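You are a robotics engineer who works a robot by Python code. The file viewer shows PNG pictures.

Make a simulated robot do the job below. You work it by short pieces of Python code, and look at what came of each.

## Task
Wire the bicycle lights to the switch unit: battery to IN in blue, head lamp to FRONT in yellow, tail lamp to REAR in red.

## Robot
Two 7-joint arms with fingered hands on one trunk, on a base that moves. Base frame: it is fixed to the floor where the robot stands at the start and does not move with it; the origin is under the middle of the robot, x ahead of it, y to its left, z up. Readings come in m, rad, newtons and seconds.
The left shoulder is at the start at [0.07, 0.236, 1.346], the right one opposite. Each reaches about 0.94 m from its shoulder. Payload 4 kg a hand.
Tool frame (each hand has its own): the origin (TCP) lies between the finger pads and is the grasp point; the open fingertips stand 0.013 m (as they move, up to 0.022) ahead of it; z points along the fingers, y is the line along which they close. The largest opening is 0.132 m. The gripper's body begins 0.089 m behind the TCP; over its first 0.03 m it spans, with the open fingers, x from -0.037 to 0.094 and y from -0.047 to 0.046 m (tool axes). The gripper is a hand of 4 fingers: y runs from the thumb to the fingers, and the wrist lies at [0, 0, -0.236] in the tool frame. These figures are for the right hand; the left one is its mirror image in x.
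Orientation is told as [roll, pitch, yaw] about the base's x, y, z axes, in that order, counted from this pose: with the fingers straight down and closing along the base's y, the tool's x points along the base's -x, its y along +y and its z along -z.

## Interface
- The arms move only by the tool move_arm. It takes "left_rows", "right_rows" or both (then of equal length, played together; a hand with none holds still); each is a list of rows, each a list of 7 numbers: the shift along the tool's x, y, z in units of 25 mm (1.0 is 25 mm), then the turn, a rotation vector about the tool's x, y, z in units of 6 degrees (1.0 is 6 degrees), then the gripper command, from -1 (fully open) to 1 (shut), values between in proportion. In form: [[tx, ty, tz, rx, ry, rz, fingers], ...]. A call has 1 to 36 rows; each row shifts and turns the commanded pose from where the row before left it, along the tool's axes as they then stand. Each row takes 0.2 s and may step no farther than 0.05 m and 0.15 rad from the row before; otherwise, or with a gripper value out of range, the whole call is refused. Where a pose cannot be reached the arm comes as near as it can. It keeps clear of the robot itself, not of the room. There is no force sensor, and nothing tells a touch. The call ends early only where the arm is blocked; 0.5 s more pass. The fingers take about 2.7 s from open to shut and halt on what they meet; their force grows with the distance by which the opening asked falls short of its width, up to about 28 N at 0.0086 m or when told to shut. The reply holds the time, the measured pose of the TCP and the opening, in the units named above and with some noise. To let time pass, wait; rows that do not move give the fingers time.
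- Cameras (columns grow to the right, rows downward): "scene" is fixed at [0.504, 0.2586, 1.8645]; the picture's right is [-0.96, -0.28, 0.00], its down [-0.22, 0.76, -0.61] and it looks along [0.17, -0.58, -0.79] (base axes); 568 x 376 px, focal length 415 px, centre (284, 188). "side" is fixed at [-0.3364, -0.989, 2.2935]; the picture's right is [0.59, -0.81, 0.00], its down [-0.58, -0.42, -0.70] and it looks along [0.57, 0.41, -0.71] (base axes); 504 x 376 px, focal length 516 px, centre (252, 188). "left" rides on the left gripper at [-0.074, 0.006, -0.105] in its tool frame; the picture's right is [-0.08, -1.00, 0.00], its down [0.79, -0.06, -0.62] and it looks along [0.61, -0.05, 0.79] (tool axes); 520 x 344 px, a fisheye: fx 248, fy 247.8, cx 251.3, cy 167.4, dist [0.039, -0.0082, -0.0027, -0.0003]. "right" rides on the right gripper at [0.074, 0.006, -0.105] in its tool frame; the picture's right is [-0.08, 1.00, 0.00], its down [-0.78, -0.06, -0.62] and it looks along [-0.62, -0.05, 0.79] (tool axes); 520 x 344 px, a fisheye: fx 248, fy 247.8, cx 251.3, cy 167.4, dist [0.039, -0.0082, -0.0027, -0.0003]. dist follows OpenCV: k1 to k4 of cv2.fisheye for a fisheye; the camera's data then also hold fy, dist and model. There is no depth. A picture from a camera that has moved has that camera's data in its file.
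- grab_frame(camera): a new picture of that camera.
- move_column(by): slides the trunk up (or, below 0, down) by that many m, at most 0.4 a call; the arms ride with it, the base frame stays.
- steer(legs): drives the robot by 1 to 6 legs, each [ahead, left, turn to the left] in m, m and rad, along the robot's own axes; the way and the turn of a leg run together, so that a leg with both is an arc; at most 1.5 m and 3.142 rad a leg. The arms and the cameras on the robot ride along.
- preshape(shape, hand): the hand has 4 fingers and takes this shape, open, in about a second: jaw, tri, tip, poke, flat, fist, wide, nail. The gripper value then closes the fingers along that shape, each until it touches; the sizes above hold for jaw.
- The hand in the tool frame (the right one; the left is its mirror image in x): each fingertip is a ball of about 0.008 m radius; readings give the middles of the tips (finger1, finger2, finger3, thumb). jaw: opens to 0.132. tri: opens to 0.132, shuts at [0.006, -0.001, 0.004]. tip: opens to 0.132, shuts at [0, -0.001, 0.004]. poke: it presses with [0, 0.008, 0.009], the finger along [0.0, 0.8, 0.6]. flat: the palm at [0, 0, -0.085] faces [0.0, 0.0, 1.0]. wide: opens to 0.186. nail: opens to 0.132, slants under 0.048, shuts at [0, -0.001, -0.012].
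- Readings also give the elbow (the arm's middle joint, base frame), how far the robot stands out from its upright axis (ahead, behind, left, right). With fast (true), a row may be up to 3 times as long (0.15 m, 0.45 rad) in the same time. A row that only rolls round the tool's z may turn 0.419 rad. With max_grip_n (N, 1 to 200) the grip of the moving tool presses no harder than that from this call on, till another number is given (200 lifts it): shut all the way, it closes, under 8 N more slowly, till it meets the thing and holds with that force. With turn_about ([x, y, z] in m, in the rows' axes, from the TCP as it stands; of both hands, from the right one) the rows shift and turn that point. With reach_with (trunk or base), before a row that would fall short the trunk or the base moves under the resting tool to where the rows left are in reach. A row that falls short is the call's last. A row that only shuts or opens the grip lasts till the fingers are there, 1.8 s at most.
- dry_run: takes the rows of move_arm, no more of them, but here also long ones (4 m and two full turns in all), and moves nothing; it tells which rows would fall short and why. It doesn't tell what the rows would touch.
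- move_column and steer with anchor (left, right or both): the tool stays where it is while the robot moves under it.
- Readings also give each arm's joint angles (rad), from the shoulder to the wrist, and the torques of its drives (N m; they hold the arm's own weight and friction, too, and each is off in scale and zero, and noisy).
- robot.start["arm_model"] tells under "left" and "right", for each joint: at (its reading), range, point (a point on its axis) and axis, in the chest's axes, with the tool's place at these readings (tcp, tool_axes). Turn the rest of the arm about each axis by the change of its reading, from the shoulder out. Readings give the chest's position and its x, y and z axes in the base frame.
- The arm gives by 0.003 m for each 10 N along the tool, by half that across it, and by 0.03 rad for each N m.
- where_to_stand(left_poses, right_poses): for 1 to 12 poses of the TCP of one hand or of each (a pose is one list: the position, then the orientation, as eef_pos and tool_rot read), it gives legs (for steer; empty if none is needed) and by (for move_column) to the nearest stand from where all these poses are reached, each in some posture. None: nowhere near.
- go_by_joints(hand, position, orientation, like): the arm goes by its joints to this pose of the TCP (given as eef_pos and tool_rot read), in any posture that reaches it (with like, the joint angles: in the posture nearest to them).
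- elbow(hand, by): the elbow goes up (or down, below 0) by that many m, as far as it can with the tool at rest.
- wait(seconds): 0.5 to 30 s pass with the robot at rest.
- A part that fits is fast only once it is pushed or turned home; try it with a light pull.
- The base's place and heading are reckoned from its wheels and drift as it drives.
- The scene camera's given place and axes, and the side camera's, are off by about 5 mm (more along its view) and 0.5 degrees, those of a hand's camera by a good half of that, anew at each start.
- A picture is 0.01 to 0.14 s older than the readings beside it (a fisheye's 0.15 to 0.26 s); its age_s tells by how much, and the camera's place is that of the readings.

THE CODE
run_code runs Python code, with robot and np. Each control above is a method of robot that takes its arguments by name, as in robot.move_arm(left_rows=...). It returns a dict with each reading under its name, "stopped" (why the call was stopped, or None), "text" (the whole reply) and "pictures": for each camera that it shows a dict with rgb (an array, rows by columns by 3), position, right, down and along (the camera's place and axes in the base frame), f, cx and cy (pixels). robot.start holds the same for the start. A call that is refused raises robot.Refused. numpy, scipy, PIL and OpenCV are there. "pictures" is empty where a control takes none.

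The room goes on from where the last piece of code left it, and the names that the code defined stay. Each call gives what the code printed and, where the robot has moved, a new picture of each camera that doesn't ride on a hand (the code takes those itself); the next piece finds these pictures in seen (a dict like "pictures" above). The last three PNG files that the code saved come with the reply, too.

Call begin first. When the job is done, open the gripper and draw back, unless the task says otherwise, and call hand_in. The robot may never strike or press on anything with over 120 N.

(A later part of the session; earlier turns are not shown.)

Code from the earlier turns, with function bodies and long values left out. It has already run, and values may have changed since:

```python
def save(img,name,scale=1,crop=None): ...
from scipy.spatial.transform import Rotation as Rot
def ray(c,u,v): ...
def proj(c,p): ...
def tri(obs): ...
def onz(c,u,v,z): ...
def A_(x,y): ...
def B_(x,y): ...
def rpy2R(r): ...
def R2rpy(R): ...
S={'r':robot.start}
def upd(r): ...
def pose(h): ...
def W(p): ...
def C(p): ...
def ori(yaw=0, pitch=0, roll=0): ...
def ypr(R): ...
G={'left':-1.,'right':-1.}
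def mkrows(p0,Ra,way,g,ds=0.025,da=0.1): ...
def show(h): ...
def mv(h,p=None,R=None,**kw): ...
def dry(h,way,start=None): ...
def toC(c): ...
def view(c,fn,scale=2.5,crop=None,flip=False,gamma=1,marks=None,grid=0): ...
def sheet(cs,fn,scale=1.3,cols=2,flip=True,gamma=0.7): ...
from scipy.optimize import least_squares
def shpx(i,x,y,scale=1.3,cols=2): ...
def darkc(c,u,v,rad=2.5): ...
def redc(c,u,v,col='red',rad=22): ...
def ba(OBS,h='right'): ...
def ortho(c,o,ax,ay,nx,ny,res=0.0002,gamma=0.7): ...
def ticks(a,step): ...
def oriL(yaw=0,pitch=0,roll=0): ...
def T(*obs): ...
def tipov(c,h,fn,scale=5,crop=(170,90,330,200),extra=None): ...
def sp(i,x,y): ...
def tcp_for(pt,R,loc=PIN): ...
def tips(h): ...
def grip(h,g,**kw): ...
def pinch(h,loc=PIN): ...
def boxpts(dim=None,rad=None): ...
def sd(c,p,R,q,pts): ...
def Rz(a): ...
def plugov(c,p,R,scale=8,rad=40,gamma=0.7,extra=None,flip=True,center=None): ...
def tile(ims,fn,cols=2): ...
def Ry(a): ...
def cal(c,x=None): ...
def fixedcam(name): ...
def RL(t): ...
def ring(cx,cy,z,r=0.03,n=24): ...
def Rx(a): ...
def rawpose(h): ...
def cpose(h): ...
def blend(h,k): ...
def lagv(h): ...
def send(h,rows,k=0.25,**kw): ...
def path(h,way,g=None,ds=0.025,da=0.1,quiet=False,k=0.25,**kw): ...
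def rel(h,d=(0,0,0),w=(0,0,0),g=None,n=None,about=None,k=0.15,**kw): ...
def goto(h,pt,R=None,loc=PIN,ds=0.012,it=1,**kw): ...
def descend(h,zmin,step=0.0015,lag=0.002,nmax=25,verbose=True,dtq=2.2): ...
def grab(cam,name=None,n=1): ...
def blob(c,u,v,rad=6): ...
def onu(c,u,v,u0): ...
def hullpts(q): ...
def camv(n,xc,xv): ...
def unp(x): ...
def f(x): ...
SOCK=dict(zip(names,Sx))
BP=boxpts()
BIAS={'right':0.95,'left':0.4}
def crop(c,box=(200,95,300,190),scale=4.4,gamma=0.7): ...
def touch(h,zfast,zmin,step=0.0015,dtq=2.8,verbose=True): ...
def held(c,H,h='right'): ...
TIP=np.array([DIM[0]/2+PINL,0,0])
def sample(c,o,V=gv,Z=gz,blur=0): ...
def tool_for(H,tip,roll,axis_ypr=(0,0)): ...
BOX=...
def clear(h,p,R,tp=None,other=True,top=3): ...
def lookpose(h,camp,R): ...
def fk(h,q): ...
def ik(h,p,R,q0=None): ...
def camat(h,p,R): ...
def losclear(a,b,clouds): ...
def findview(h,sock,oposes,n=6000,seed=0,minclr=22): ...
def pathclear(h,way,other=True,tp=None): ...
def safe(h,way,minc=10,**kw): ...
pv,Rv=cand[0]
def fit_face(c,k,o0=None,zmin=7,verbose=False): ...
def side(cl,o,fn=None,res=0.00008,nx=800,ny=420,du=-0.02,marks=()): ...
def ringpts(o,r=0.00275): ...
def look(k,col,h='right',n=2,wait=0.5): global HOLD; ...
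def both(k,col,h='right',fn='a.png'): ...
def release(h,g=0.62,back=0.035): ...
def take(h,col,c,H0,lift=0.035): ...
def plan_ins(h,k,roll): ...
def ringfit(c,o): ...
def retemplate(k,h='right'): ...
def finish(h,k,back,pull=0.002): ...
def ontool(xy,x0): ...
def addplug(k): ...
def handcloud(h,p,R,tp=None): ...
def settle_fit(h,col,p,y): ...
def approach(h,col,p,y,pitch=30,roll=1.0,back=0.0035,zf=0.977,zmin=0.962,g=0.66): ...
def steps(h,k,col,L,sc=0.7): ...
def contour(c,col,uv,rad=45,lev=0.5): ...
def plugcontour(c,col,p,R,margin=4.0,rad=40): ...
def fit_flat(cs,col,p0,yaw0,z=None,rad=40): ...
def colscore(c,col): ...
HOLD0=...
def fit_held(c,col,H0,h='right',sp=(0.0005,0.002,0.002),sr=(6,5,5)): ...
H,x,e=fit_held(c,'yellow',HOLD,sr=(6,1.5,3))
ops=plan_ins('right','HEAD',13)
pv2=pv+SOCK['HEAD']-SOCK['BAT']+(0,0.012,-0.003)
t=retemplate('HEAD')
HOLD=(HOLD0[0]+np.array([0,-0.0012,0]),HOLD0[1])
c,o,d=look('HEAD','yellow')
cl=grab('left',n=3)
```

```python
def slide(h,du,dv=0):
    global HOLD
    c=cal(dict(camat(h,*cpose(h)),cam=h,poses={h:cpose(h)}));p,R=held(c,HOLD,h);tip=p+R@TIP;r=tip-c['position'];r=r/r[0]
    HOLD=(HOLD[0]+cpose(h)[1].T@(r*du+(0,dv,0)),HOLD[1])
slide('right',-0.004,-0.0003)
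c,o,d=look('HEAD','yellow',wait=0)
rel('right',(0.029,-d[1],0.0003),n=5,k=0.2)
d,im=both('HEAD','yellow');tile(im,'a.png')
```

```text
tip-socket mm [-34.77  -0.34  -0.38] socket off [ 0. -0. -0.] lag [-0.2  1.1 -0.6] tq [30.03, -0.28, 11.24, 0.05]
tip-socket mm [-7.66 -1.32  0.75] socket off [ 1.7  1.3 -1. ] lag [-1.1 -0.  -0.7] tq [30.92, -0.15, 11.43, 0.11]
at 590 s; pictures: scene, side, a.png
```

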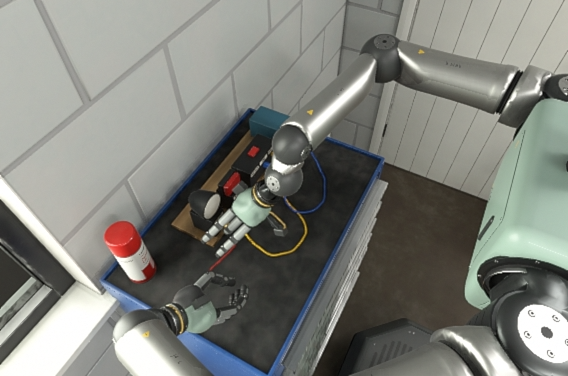

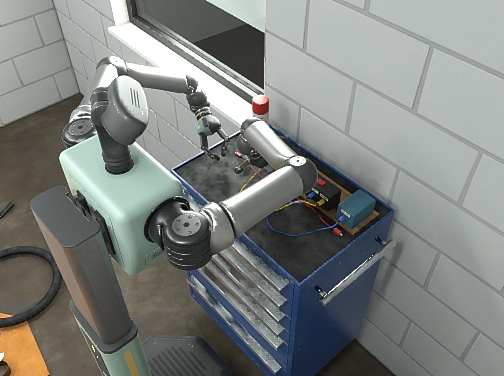

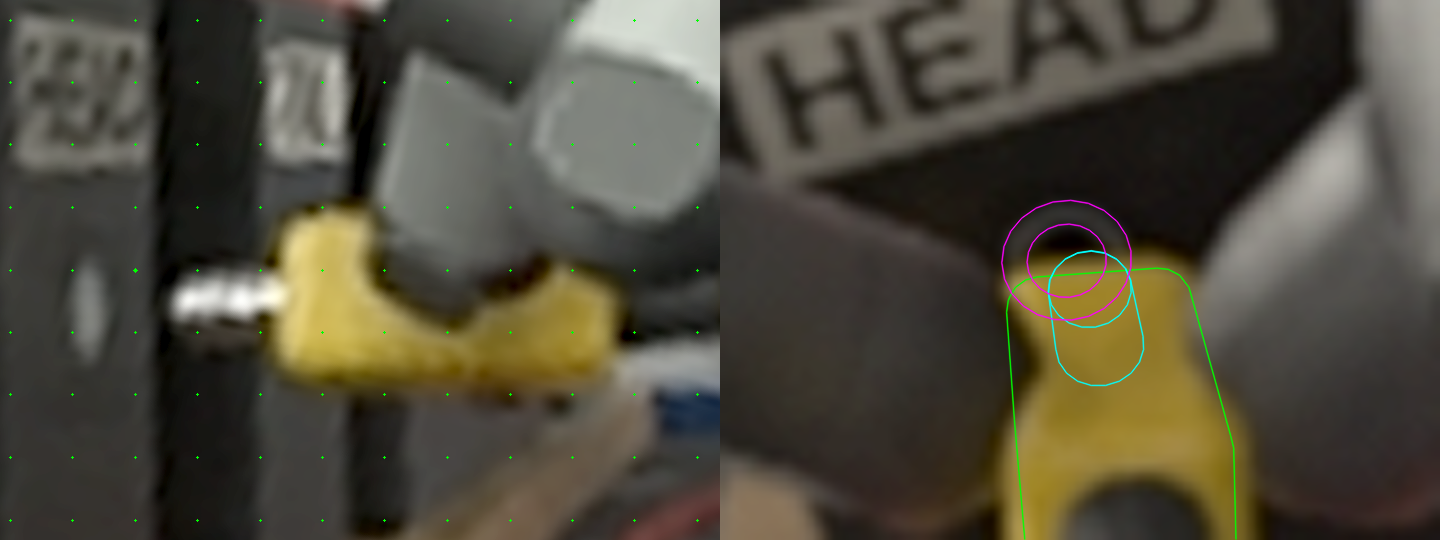

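```python
steps('right','HEAD','yellow',[(4,1.2,-0.8)],sc=1)
```

```text
tip-socket mm [-3.09  0.4   0.29] socket off [ 1.1  0.8 -1.4] lag [-0.3  0.1  0. ] tq [31.32, -0.18, 11.47, 0.07]
at 591 s; pictures: scene, side, a.png
```

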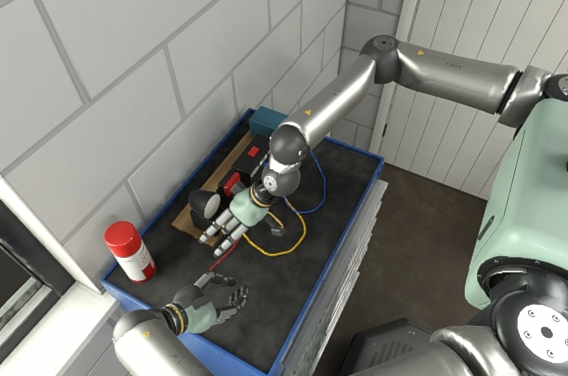

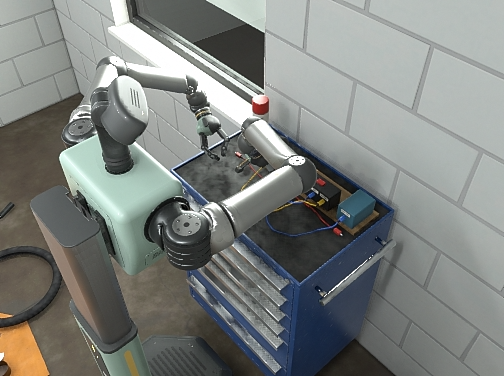

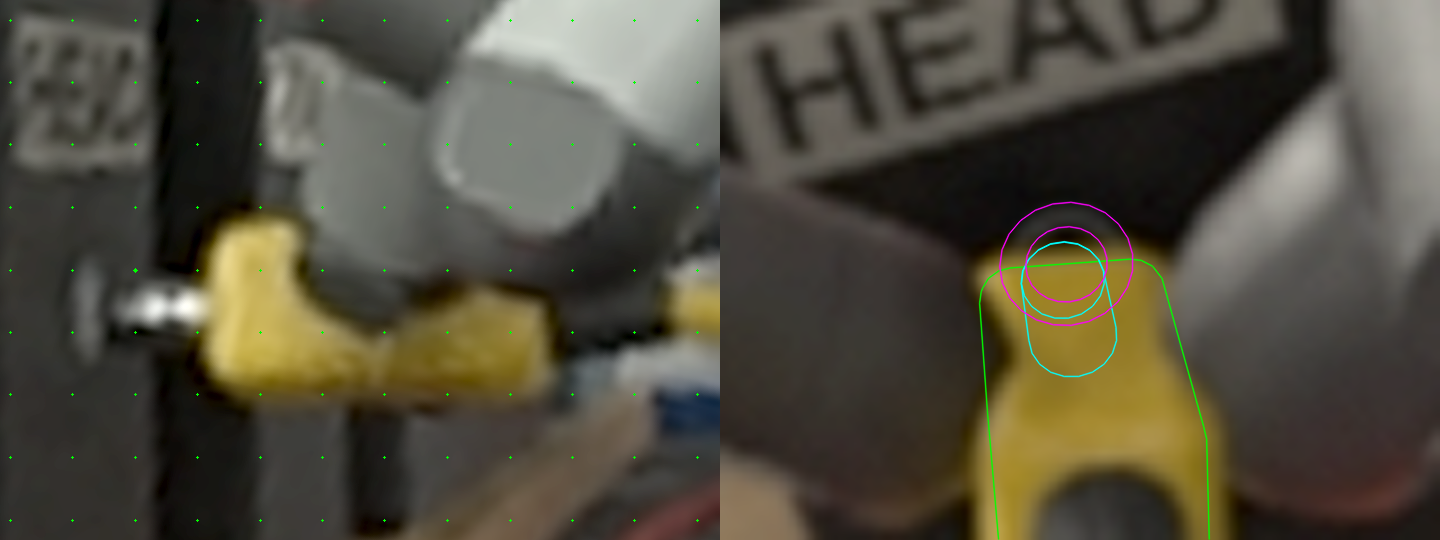

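```python
steps('right','HEAD','yellow',[(3.5,-0.2,-0.1),(3,0,0),(3,0,0)])
```

```text
tip-socket mm [-0.66 -0.24  0.8 ] socket off [ 2.2  1.3 -2. ] lag [-1.  -1.   0.5] tq [31.85, 0.2, 11.28, -0.97]
tip-socket mm [ 0.61 -0.34  1.45] socket off [ 3.9  1.4 -2.6] lag [-1.8 -1.2  0.9] tq [32.74, 1.14, 11.16, -1.56]
tip-socket mm [ 1.37 -0.14  1.8 ] socket off [ 6.2  1.2 -3. ] lag [-3.4  0.4  0.8] tq [33.95, 1.27, 11.24, -2.27]
at 595 s; pictures: scene, side, a.png
```

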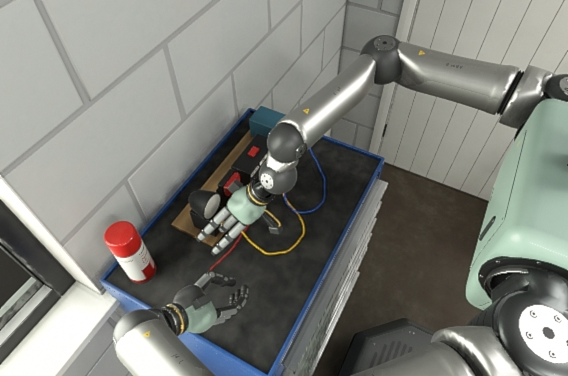

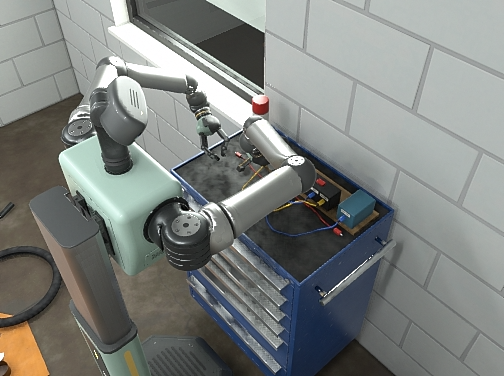

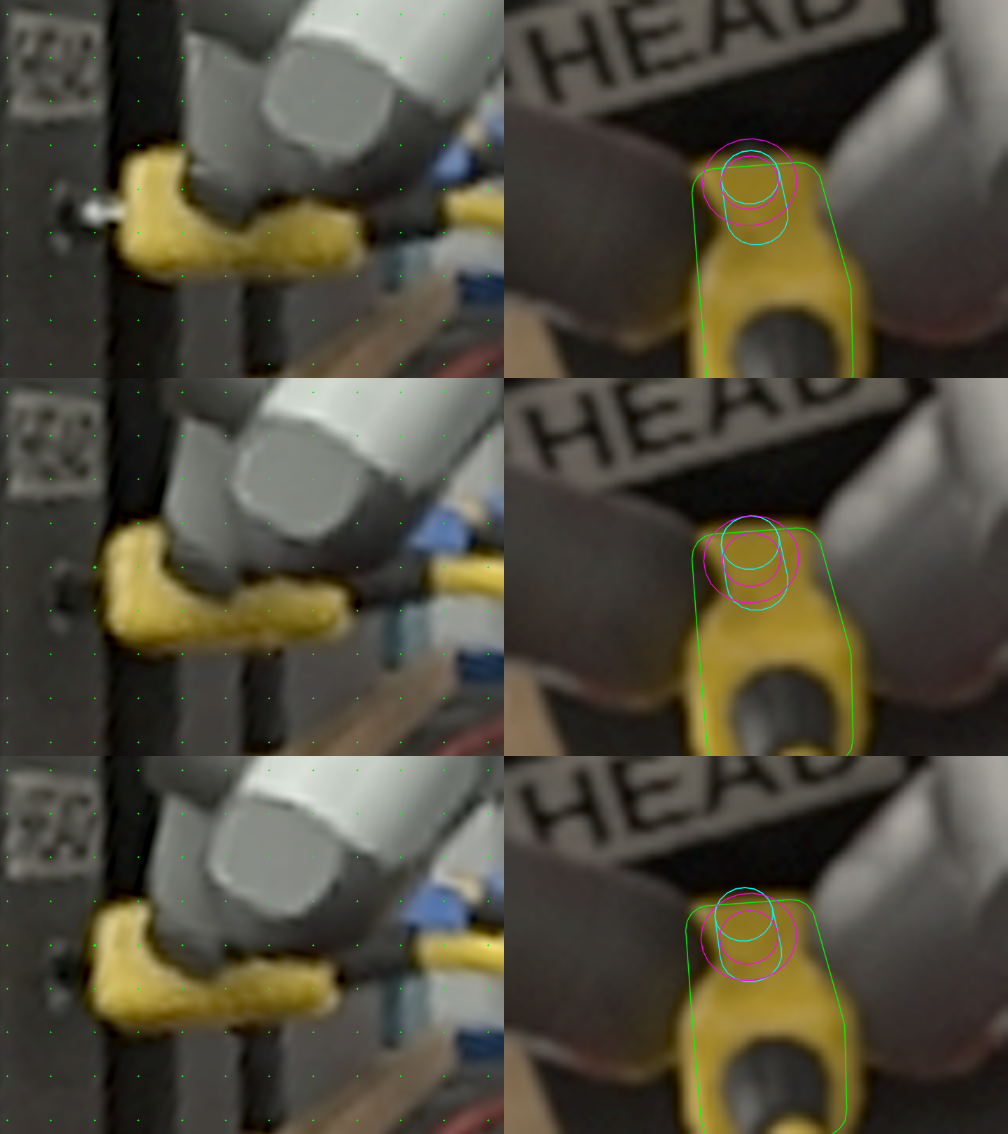

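```python
steps('right','HEAD','yellow',[(2.5,0,-1.2),(3,0,-0.3),(2.5,0,0)])
```

```text
tip-socket mm [ 2.12 -0.2   0.72] socket off [ 7.9  1.2 -3.1] lag [-5.4  0.3  1.5] tq [33.91, 2.46, 10.85, -3.1]
tip-socket mm [-13.69   1.12   6.94] socket off [26.7 -0.1 -9.6] lag [-4.5 -1.3  1.7] tq [34.14, 2.65, 10.62, -3.0]
tip-socket mm [4.89 0.03 0.77] socket off [10.6  1.  -3.4] lag [-6.9 -0.6  1.5] tq [34.83, 3.26, 10.7, -3.8]
at 598 s; pictures: scene, side, a.png
```

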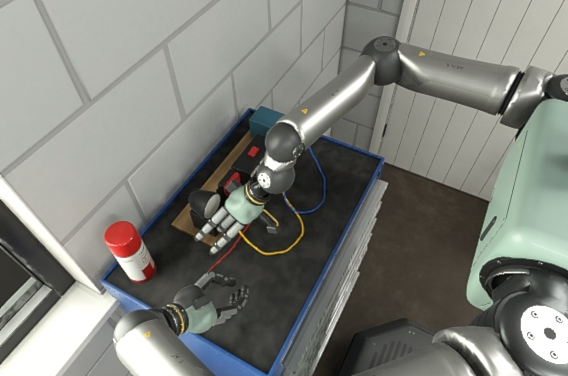

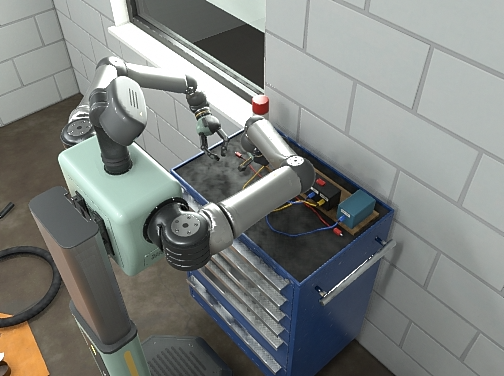

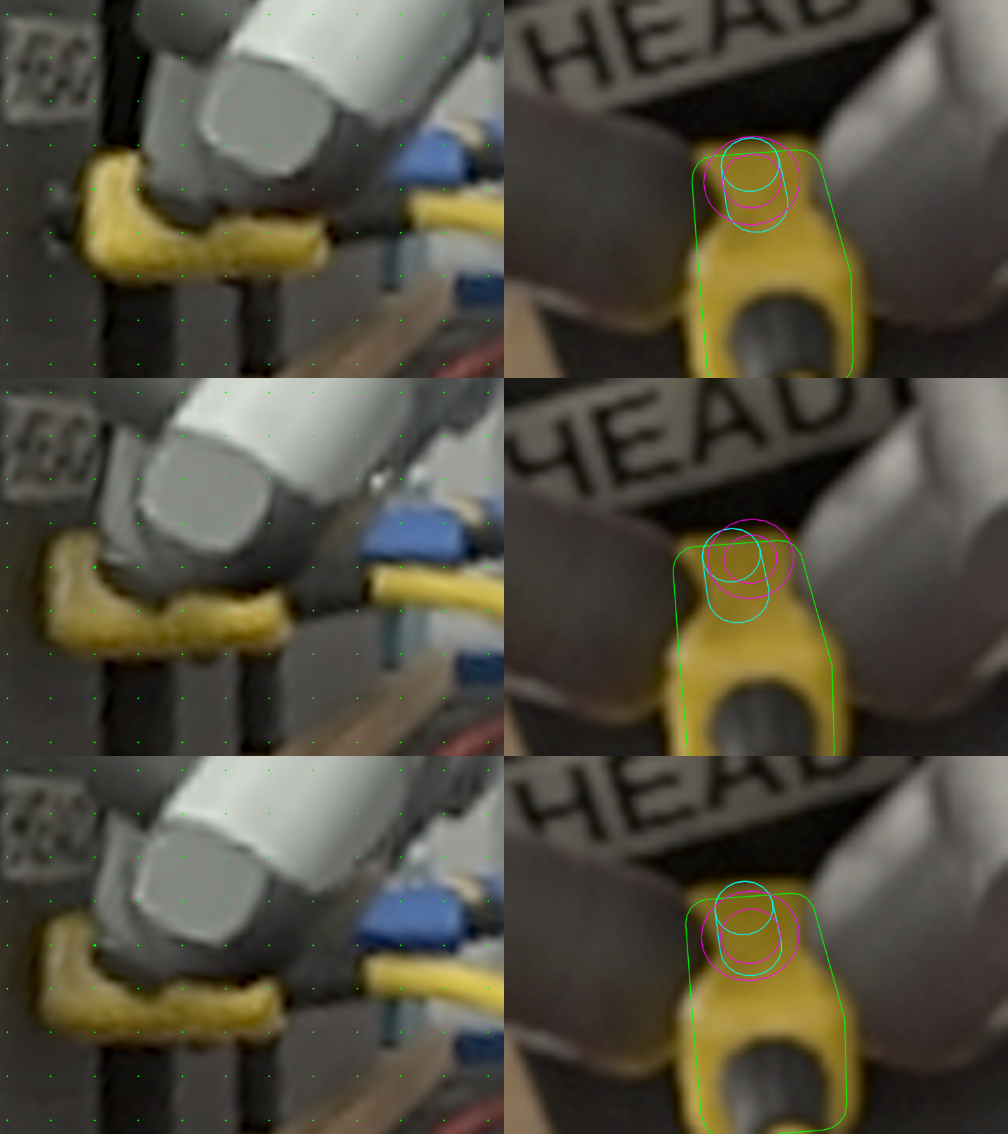

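```python
finish('right','HEAD',0.008);addplug('HEAD')
```

```text
neutral [ 0.4 -0.3 -0.1] [28.61, -0.33, 9.41, 0.8]
pull [ 3.5 -0.1  0.5] [27.08, -1.14, 9.12, 1.25]
at 608 s; pictures: scene, side, a.png, b.png
```

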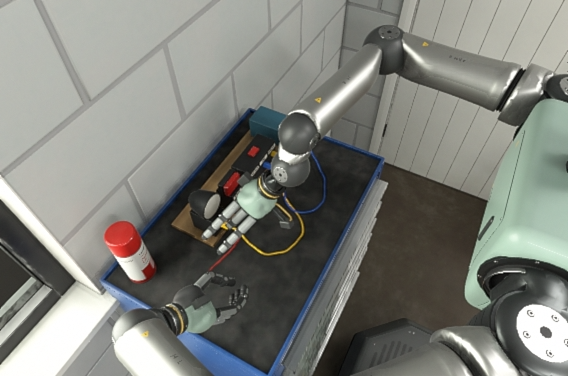

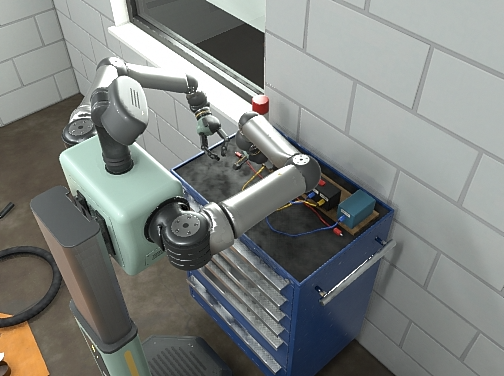

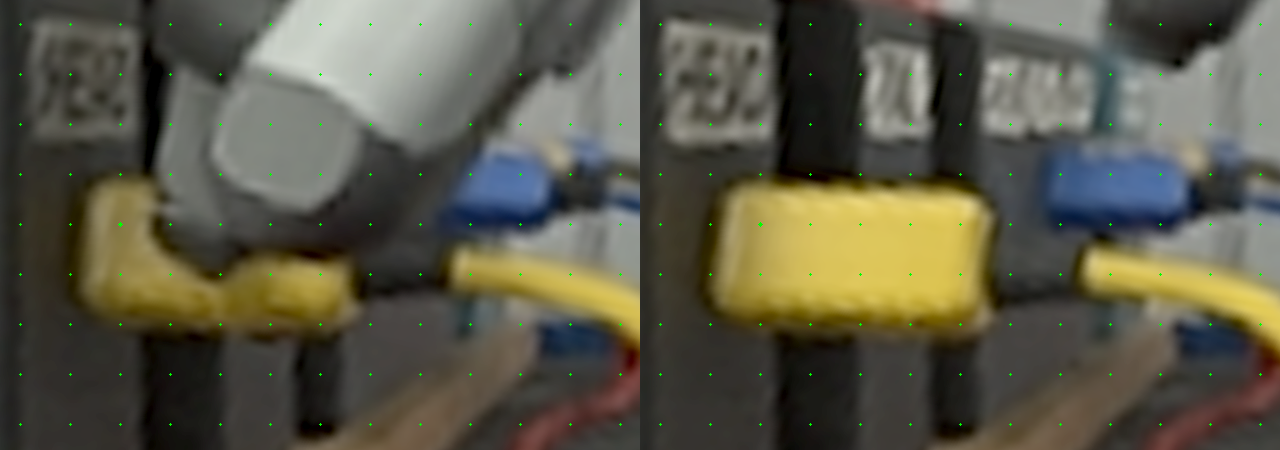

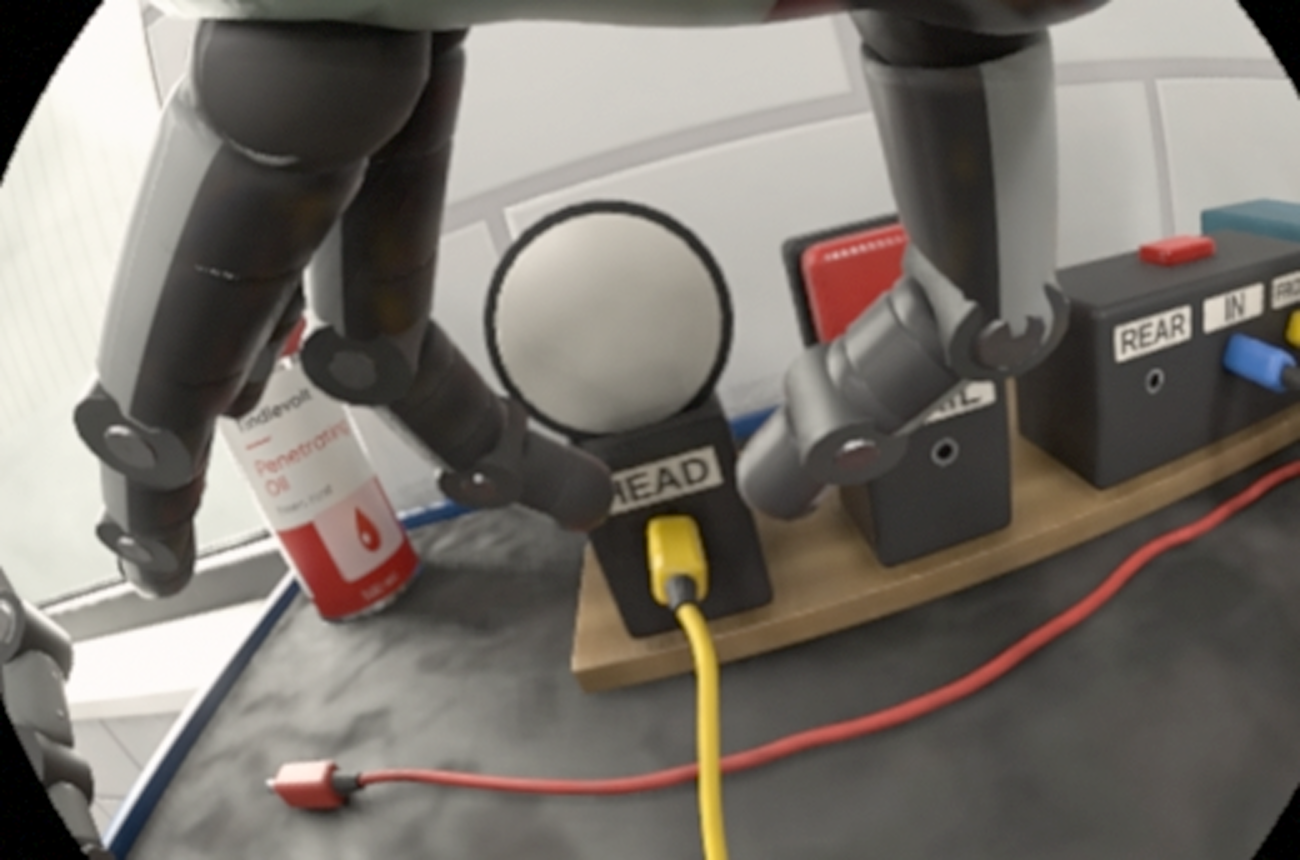

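```python
safe('right',[((0.73,-0.08,1.11),ori(0,30,8)),((0.70,-0.45,1.18),ori(0,25))],minc=10)
safe('left',[((0.73,0.12,1.10),oriL(-90,30))],minc=15)
upd(robot.preshape(shape='tip',hand='left'));grip('left',0.66)
pr=np.array([0.8045,0.0942,0.967]);Rg=oriL(-90,10,-1)
safe('left',[(tcp_for(pr+(0,0.005,0.04),Rg),Rg)],minc=12)
upd(robot.wait(seconds=0.6));blend('left',0.4);c=grab('left',n=2);view(c,'a.png',2.5,flip=True)
p,y,e=fit_flat([c],'red',pr,90,z=0.967);print(p,y,e)
```

```text
{'plugHEAD': 27.0, 'cabHEAD': 31.5, 'headlamp': 33.2, 'head': 36.1} every row is in reach
right p [ 0.7006 -0.4504  1.1804] ypr [-0.  25.1  0. ] gap 0.025 q [2.311, 1.11, -2.035, 2.218, -1.333, -0.014, 1.077] elb [ 0.392 -0.681  1.46 ]
   err mm [ 0.6 -0.4  0.4] lag [ 1.7 -1.2  1.4]
{'table': 41.8, 'can': 122.4, 'cabHEAD': 124.2, 'headlamp': 133.1} every row is in reach
left p [0.7298 0.1196 1.0998] ypr [ 90. -30.   0.] gap 0.01 q [1.901, 1.019, -1.957, 1.658, -1.105, 0.572, -0.831] elb [0.447 0.373 1.405]
   err mm [-0.2 -0.4 -0.2] lag [-0.6 -1.1 -0.5]
{'table': 36.1, 'can': 48.0, 'board': 98.4, 'headlamp': 101.2} every row is in reach
left p [0.8044 0.0988 1.0109] ypr [ 90. -10.   1.] gap 0.0223 q [1.787, 0.588, -2.089, 1.312, -1.114, 0.412, -0.812] elb [0.551 0.259 1.404]
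   err mm [ 0.7 -1.1 -0.1] lag [ 2.  -3.3 -0.2]
[0.8018 0.0972 0.967 ] 89.30878659194508 0.10135127118661957
at 621 s; pictures: scene, side, a.png
```

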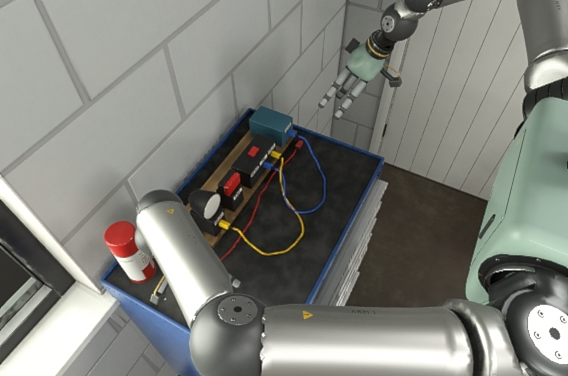

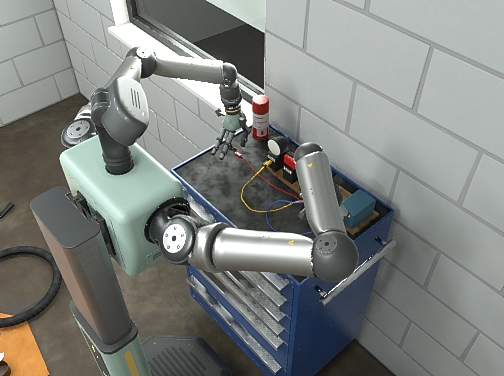

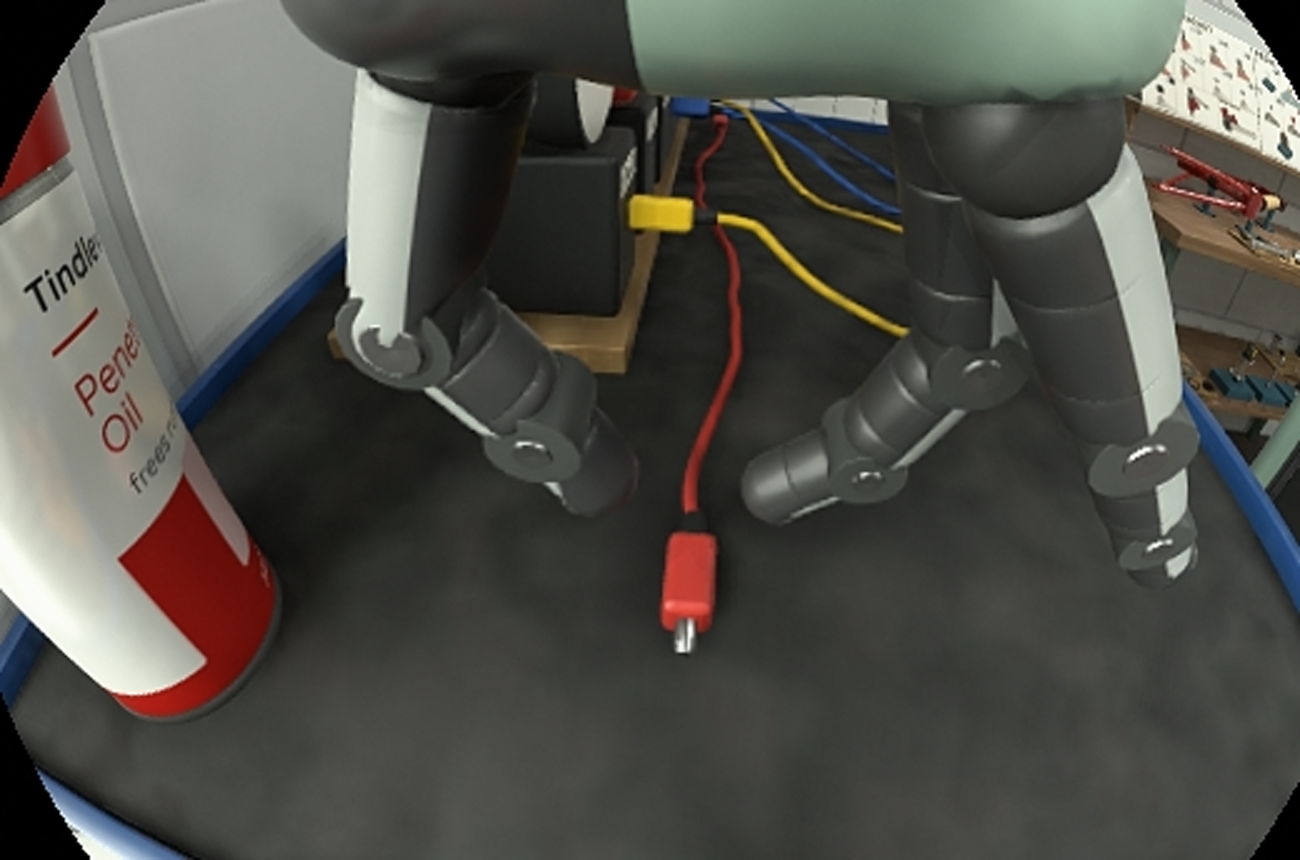

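```python
import inspect
print(p,y,pinch('left'),G)
print(BOX)
c=cal(grab('scene'))
view(c,'a.png',4,(170,110,380,330))
c=grab('left'); view(c,'b.png',2)
```

```text
[0.8018 0.0972 0.967 ] 89.30878659194508 [0.8059 0.0969 1.0069] {'left': 0.66, 'right': 0.62}
{'table': ((0.56, -0.48, 0), (1.02, 0.195, 0.962)), 'board': ((0.826, -0.455, 0), (0.966, -0.003, 0.974)), 'bat': ((0.835, -0.441, 0), (0.94, -0.367, 1.043)), 'switch': ((0.835, -0.334, 0), (0.9, -0.19, 1.041)), 'button': ((0.853, -0.277, 0), (0.88, -0.245, 1.048)), 'tail': ((0.835, -0.158, 0), (0.88, -0.109, 1.041)), 'taillens': ((0.833, -0.162, 1.04), (0.87, -0.104, 1.08)), 'head': ((0.835, -0.076, 0), (0.89, -0.024, 1.041)), 'headlamp': ((0.833, -0.08, 1.04), (0.895, -0.02, 1.1)), 'wall': ((1.03, -1, 0), (1.3, 1, 2)), 'can': ((0.912, 0.1, 0), (0.976, 0.165, 1.137)), 'plugBAT': ((0.8, np.float64(-0.4113247698268388), np.float64(1.0034750906333243)), (0.836, np.float64(-0.3963247698268388), np.float64(1.0184750906333244))), 'cabBAT': ((0.765, np.float64(-0.4088247698268388), np.float64(0.9929750906333243)), (0.8, np.float64(-0.3968247698268388), np.float64(1.0129750906333244))), 'plugIN': ((0.8, np.float64(-0.2700231305126297), np.float64(1.0013599187188196)), (0.836, np.float64(-0.2550231305126297), np.float64(1.0163599187188197))), 'cabIN': ((0.765, np.float64(-0.2675231305126297), np.float64(0.9908599187188196)), (0.8, np.float64(-0.2555231305126297), np.float64(1.0108599187188196))), 'plugFRONT': ((0.8, np.float64(-0.3147423282048587), np.float64(1.002560148779902)), (0.836, np.float64(-0.2997423282048587), np.float64(1.0175601487799022))), 'cabFRONT': ((0.765, np.float64(-0.3122423282048587), np.float64(0.9920601487799021)), (0.8, np.float64(-0.3002423282048587), np.float64(1.0120601487799021))), 'plugHEAD':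 ((0.8, np.float64(-0.05657423289268246), np.float64(1.0054723765582763)), (0.836, np.float64(-0.04157423289268246), np.float64(1.0204723765582764))), 'cabHEAD': ((0.765, np.float64(-0.054074232892682456), np.float64(0.9949723765582763)), (0.8, np.float64(-0.04207423289268246), np.float64(1.0149723765582763)))}
at 621 s; pictures: a.png, b.png
```

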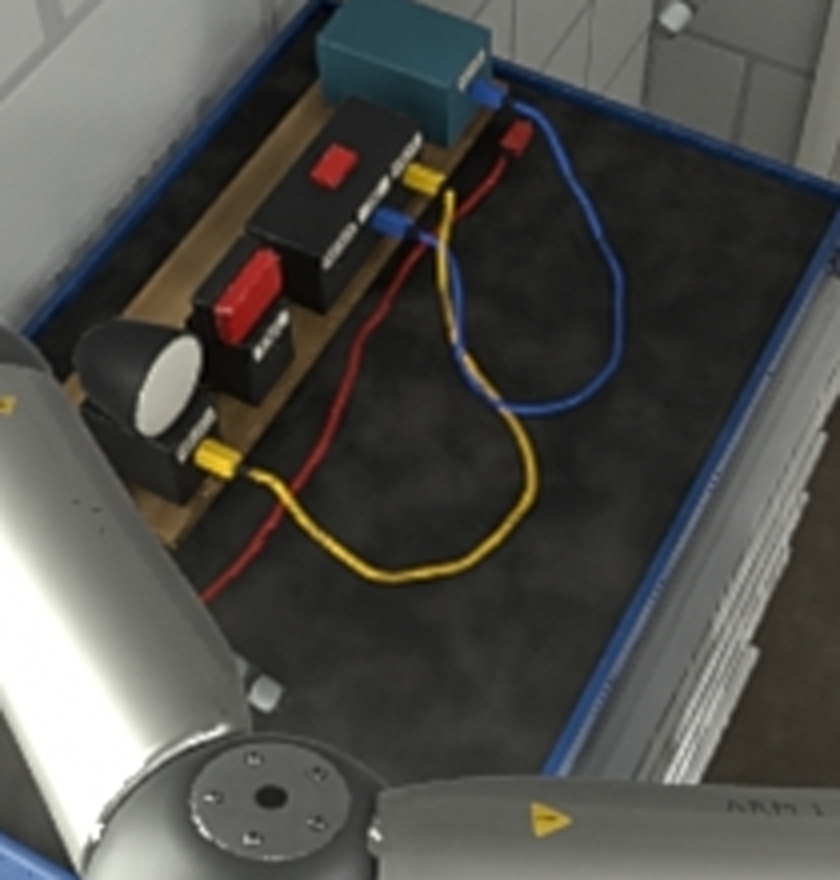

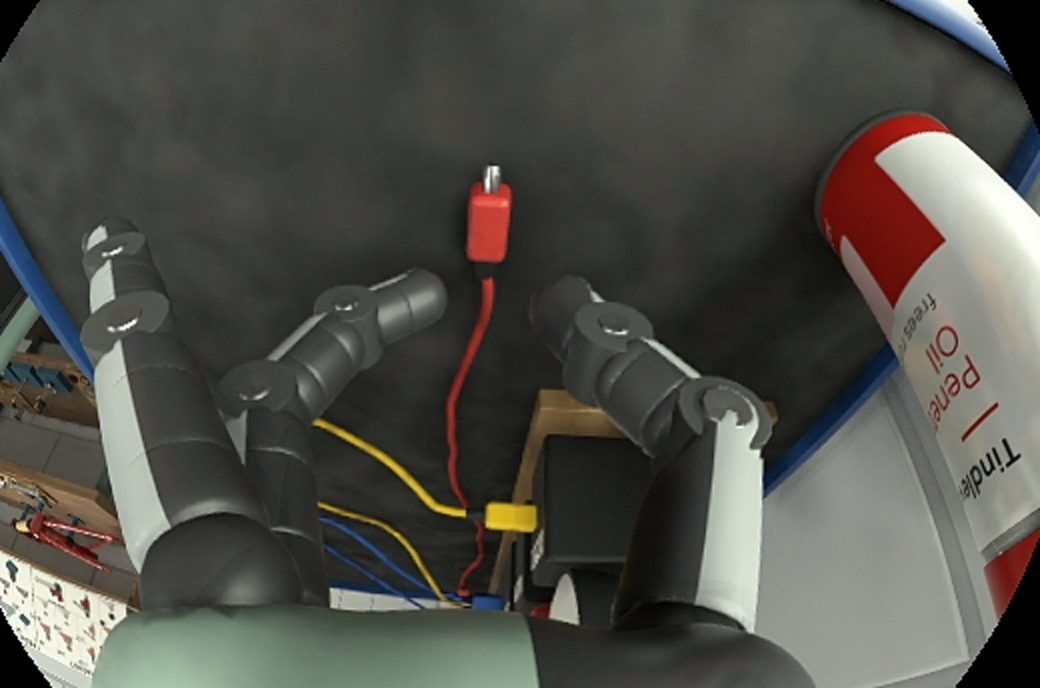

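```python
h='left'
c=grab('left',n=2);p,y,e=fit_flat([c],'red',p,y,z=0.968);print(p,y,e)
R=oriL(y-180,10,-1)
goto(h,np.r_[(p+Rz(y)@(-0.002,0,0))[:2],0.995],R)
c=grab('left',n=2);p,y,e=fit_flat([c],'red',p,y,z=0.968);print(p,y,e)
goto(h,np.r_[(p+Rz(y)@(-0.002,0,0))[:2],0.985],R)
touch('left',0.977,0.962)
c=grab('left',n=2);view(c,'a.png',2)
grip(h,0.8);grip(h,1);upd(robot.wait(seconds=1))
rel(h,(0,0.008,0.025),n=5,k=0.3);show(h);print(S['r']['left_finger_gap'])
c=grab('left',n=2);view(c,'b.png',2)
view(cal(grab('side')),'c.png',2)
```

```text
[0.8018 0.0979 0.968 ] 89.38407467888534 0.07192060956171953
[0.8022 0.0969 0.968 ] 89.15707343741738 0.0989206787564314
z 0.9755 lag -0.2 dq -0.9 | z 0.9740 lag -0.9 dq -0.6 | z 0.9725 lag -0.8 dq -0.0 | z 0.9710 lag 0.6 dq -1.5 | z 0.9695 lag 1.8 dq -3.5
left p [0.8013 0.1043 0.9983] ypr [ 89.4 -10.1   1. ] gap 0.0164 q [1.766, 0.609, -2.087, 1.319, -1.105, 0.396, -0.834] elb [0.55  0.269 1.394]
0.0164
at 631 s; pictures: scene, side, a.png, b.png, c.png
```

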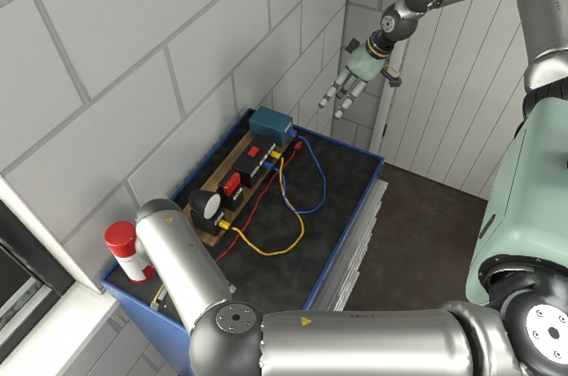

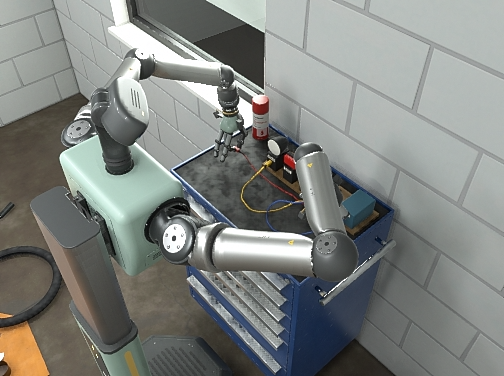

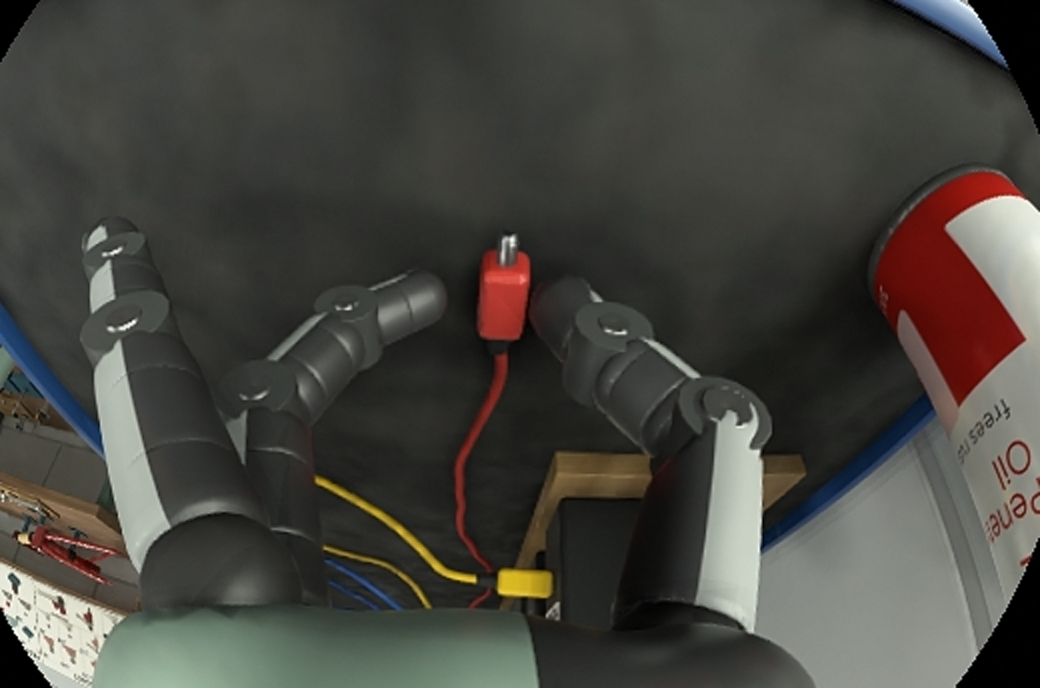

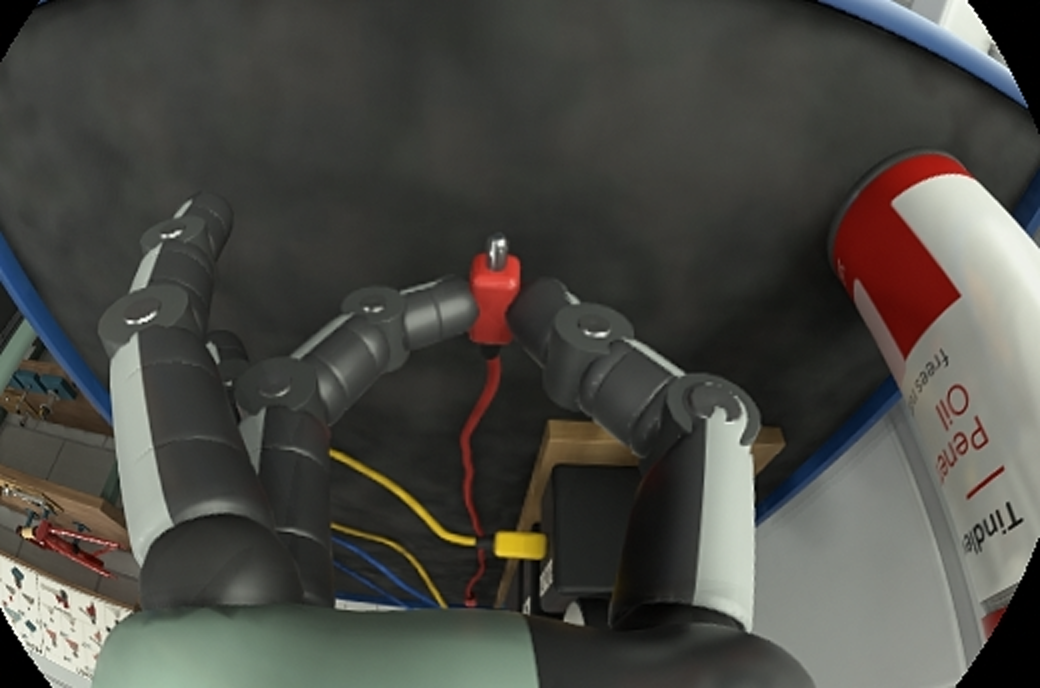

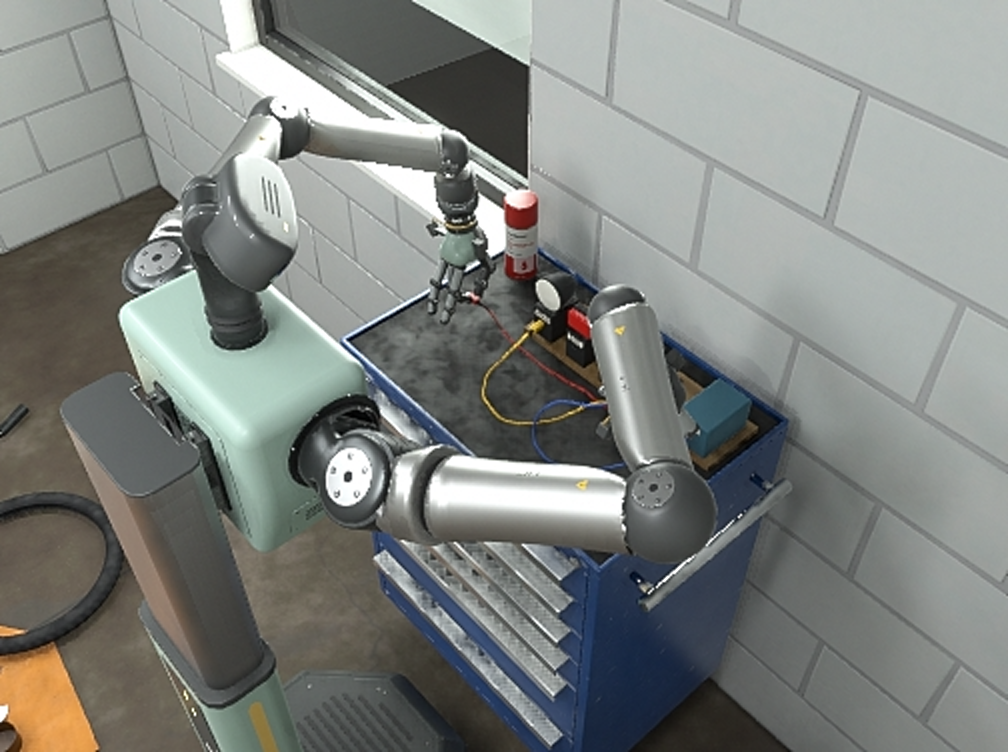

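```python
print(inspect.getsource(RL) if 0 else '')
way=[((0.80,0.15,1.03),oriL(-90,5)),((0.805,0.25,1.07),RL(5)),((0.81,0.34,1.11),RL(10))]
safe('left',way,minc=10,ds=0.015)
a=cal(grab('scene'));view(a,'a.png',4,(130,110,380,376))
c=grab('left',n=2);view(c,'b.png',2)
print(S['r']['left_finger_gap'])
```

```text
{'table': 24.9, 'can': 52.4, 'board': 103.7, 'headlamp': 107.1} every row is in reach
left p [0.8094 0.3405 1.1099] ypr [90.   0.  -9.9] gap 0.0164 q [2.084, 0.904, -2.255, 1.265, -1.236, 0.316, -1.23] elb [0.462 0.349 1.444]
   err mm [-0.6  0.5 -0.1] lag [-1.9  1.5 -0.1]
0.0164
at 636 s; pictures: scene, side, a.png, b.png
```

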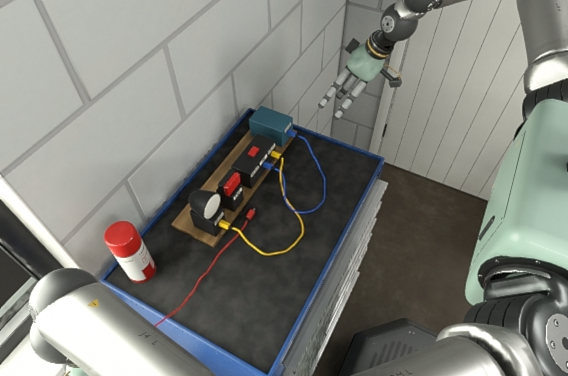

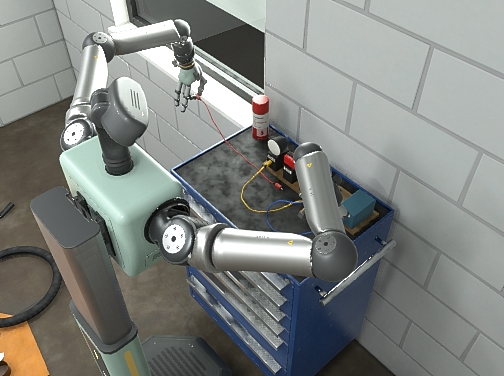

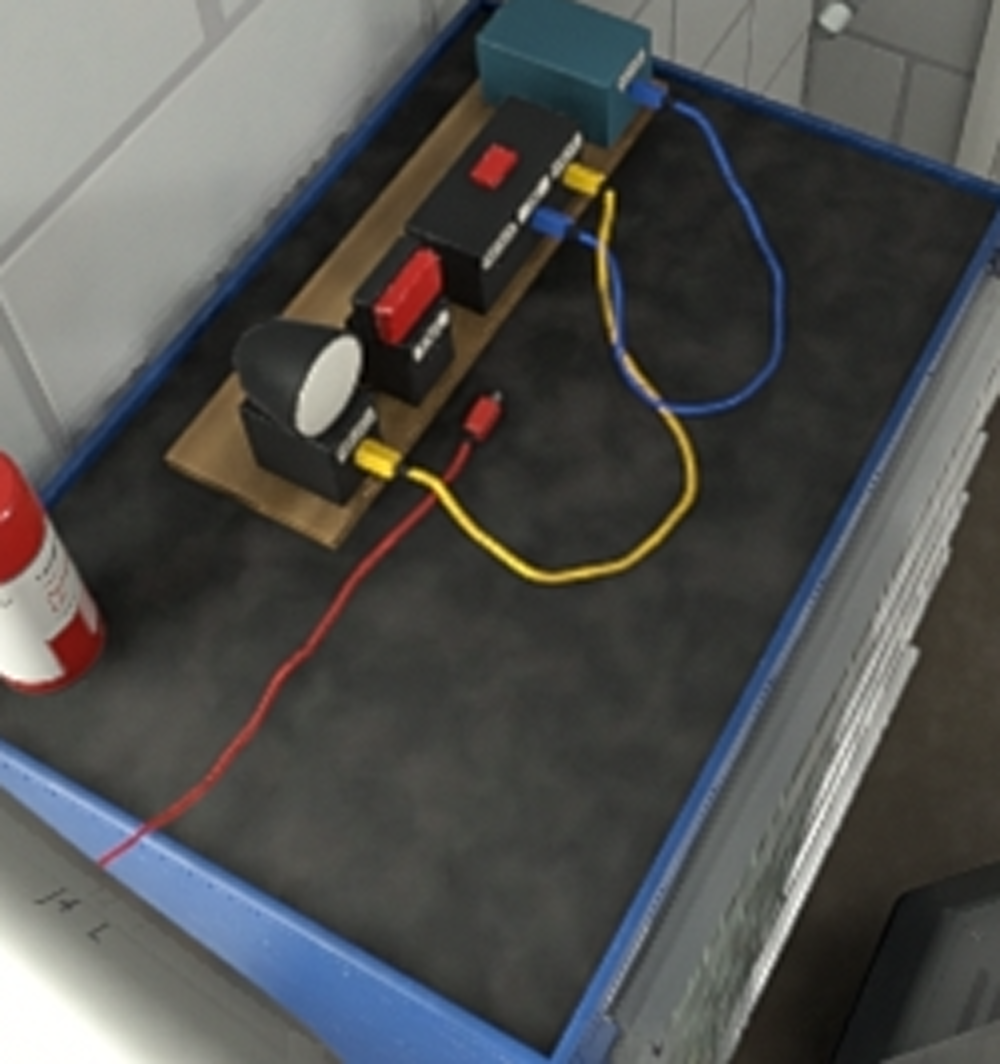

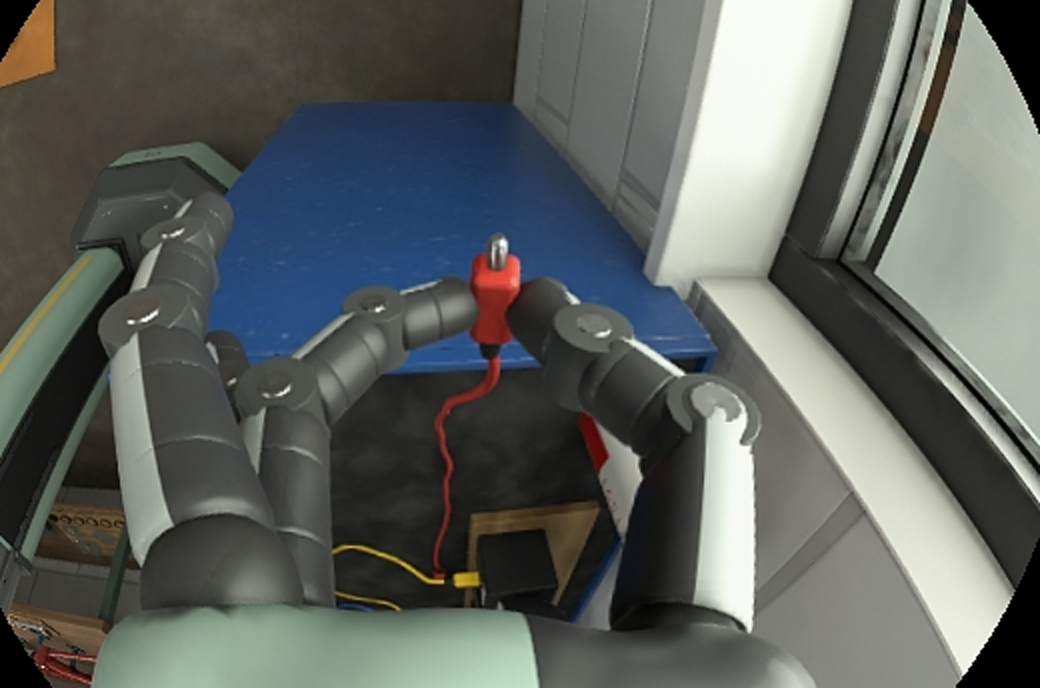

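```python
way=[((0.81,0.385,1.17),RL(15)),((0.805,0.40,1.24),RL(22))]
safe('left',way,minc=10,ds=0.012)
a=cal(grab('scene'));view(a,'a.png',4,(130,110,380,376))
c=grab('left',n=2);view(c,'b.png',2)
print([ (j['range']) for j in robot.start['arm_model']['left']['joints']] if 'joints' in robot.start['arm_model']['left'] else robot.start['arm_model']['left'])
q0=S['r']['left_joint angles'] if 'left_joint angles' in S['r'] else None
print(q0,[k for k in S['r'].keys()])
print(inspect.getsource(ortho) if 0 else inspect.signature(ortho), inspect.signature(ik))
```

```text
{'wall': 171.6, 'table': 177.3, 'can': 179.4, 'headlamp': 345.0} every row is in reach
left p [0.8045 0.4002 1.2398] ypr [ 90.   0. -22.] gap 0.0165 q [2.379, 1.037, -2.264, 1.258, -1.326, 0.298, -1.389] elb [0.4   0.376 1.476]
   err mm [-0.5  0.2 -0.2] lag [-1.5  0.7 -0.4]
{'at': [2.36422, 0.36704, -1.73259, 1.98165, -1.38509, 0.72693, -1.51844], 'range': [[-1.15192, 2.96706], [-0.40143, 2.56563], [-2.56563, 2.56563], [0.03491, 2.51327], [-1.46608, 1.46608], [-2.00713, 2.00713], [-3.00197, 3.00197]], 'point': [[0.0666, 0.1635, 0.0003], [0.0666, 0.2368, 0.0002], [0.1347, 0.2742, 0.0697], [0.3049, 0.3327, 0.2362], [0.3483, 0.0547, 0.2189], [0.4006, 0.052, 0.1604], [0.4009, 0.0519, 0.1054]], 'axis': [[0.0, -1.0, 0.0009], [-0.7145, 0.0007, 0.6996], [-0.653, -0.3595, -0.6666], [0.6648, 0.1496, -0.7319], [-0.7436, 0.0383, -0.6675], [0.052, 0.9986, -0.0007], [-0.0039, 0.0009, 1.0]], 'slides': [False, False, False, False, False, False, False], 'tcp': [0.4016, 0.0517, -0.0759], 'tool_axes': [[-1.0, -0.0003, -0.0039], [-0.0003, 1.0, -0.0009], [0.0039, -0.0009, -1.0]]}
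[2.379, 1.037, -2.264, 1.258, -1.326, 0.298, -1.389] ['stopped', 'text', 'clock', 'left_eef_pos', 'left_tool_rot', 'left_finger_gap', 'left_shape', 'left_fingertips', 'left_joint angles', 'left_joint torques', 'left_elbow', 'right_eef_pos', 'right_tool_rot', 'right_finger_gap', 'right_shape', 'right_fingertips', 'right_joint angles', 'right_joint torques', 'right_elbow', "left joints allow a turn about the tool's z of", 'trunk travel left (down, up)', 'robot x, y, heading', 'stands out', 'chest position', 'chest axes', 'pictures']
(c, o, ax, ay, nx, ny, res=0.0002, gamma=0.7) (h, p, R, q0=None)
at 640 s; pictures: scene, side, a.png, b.png
```

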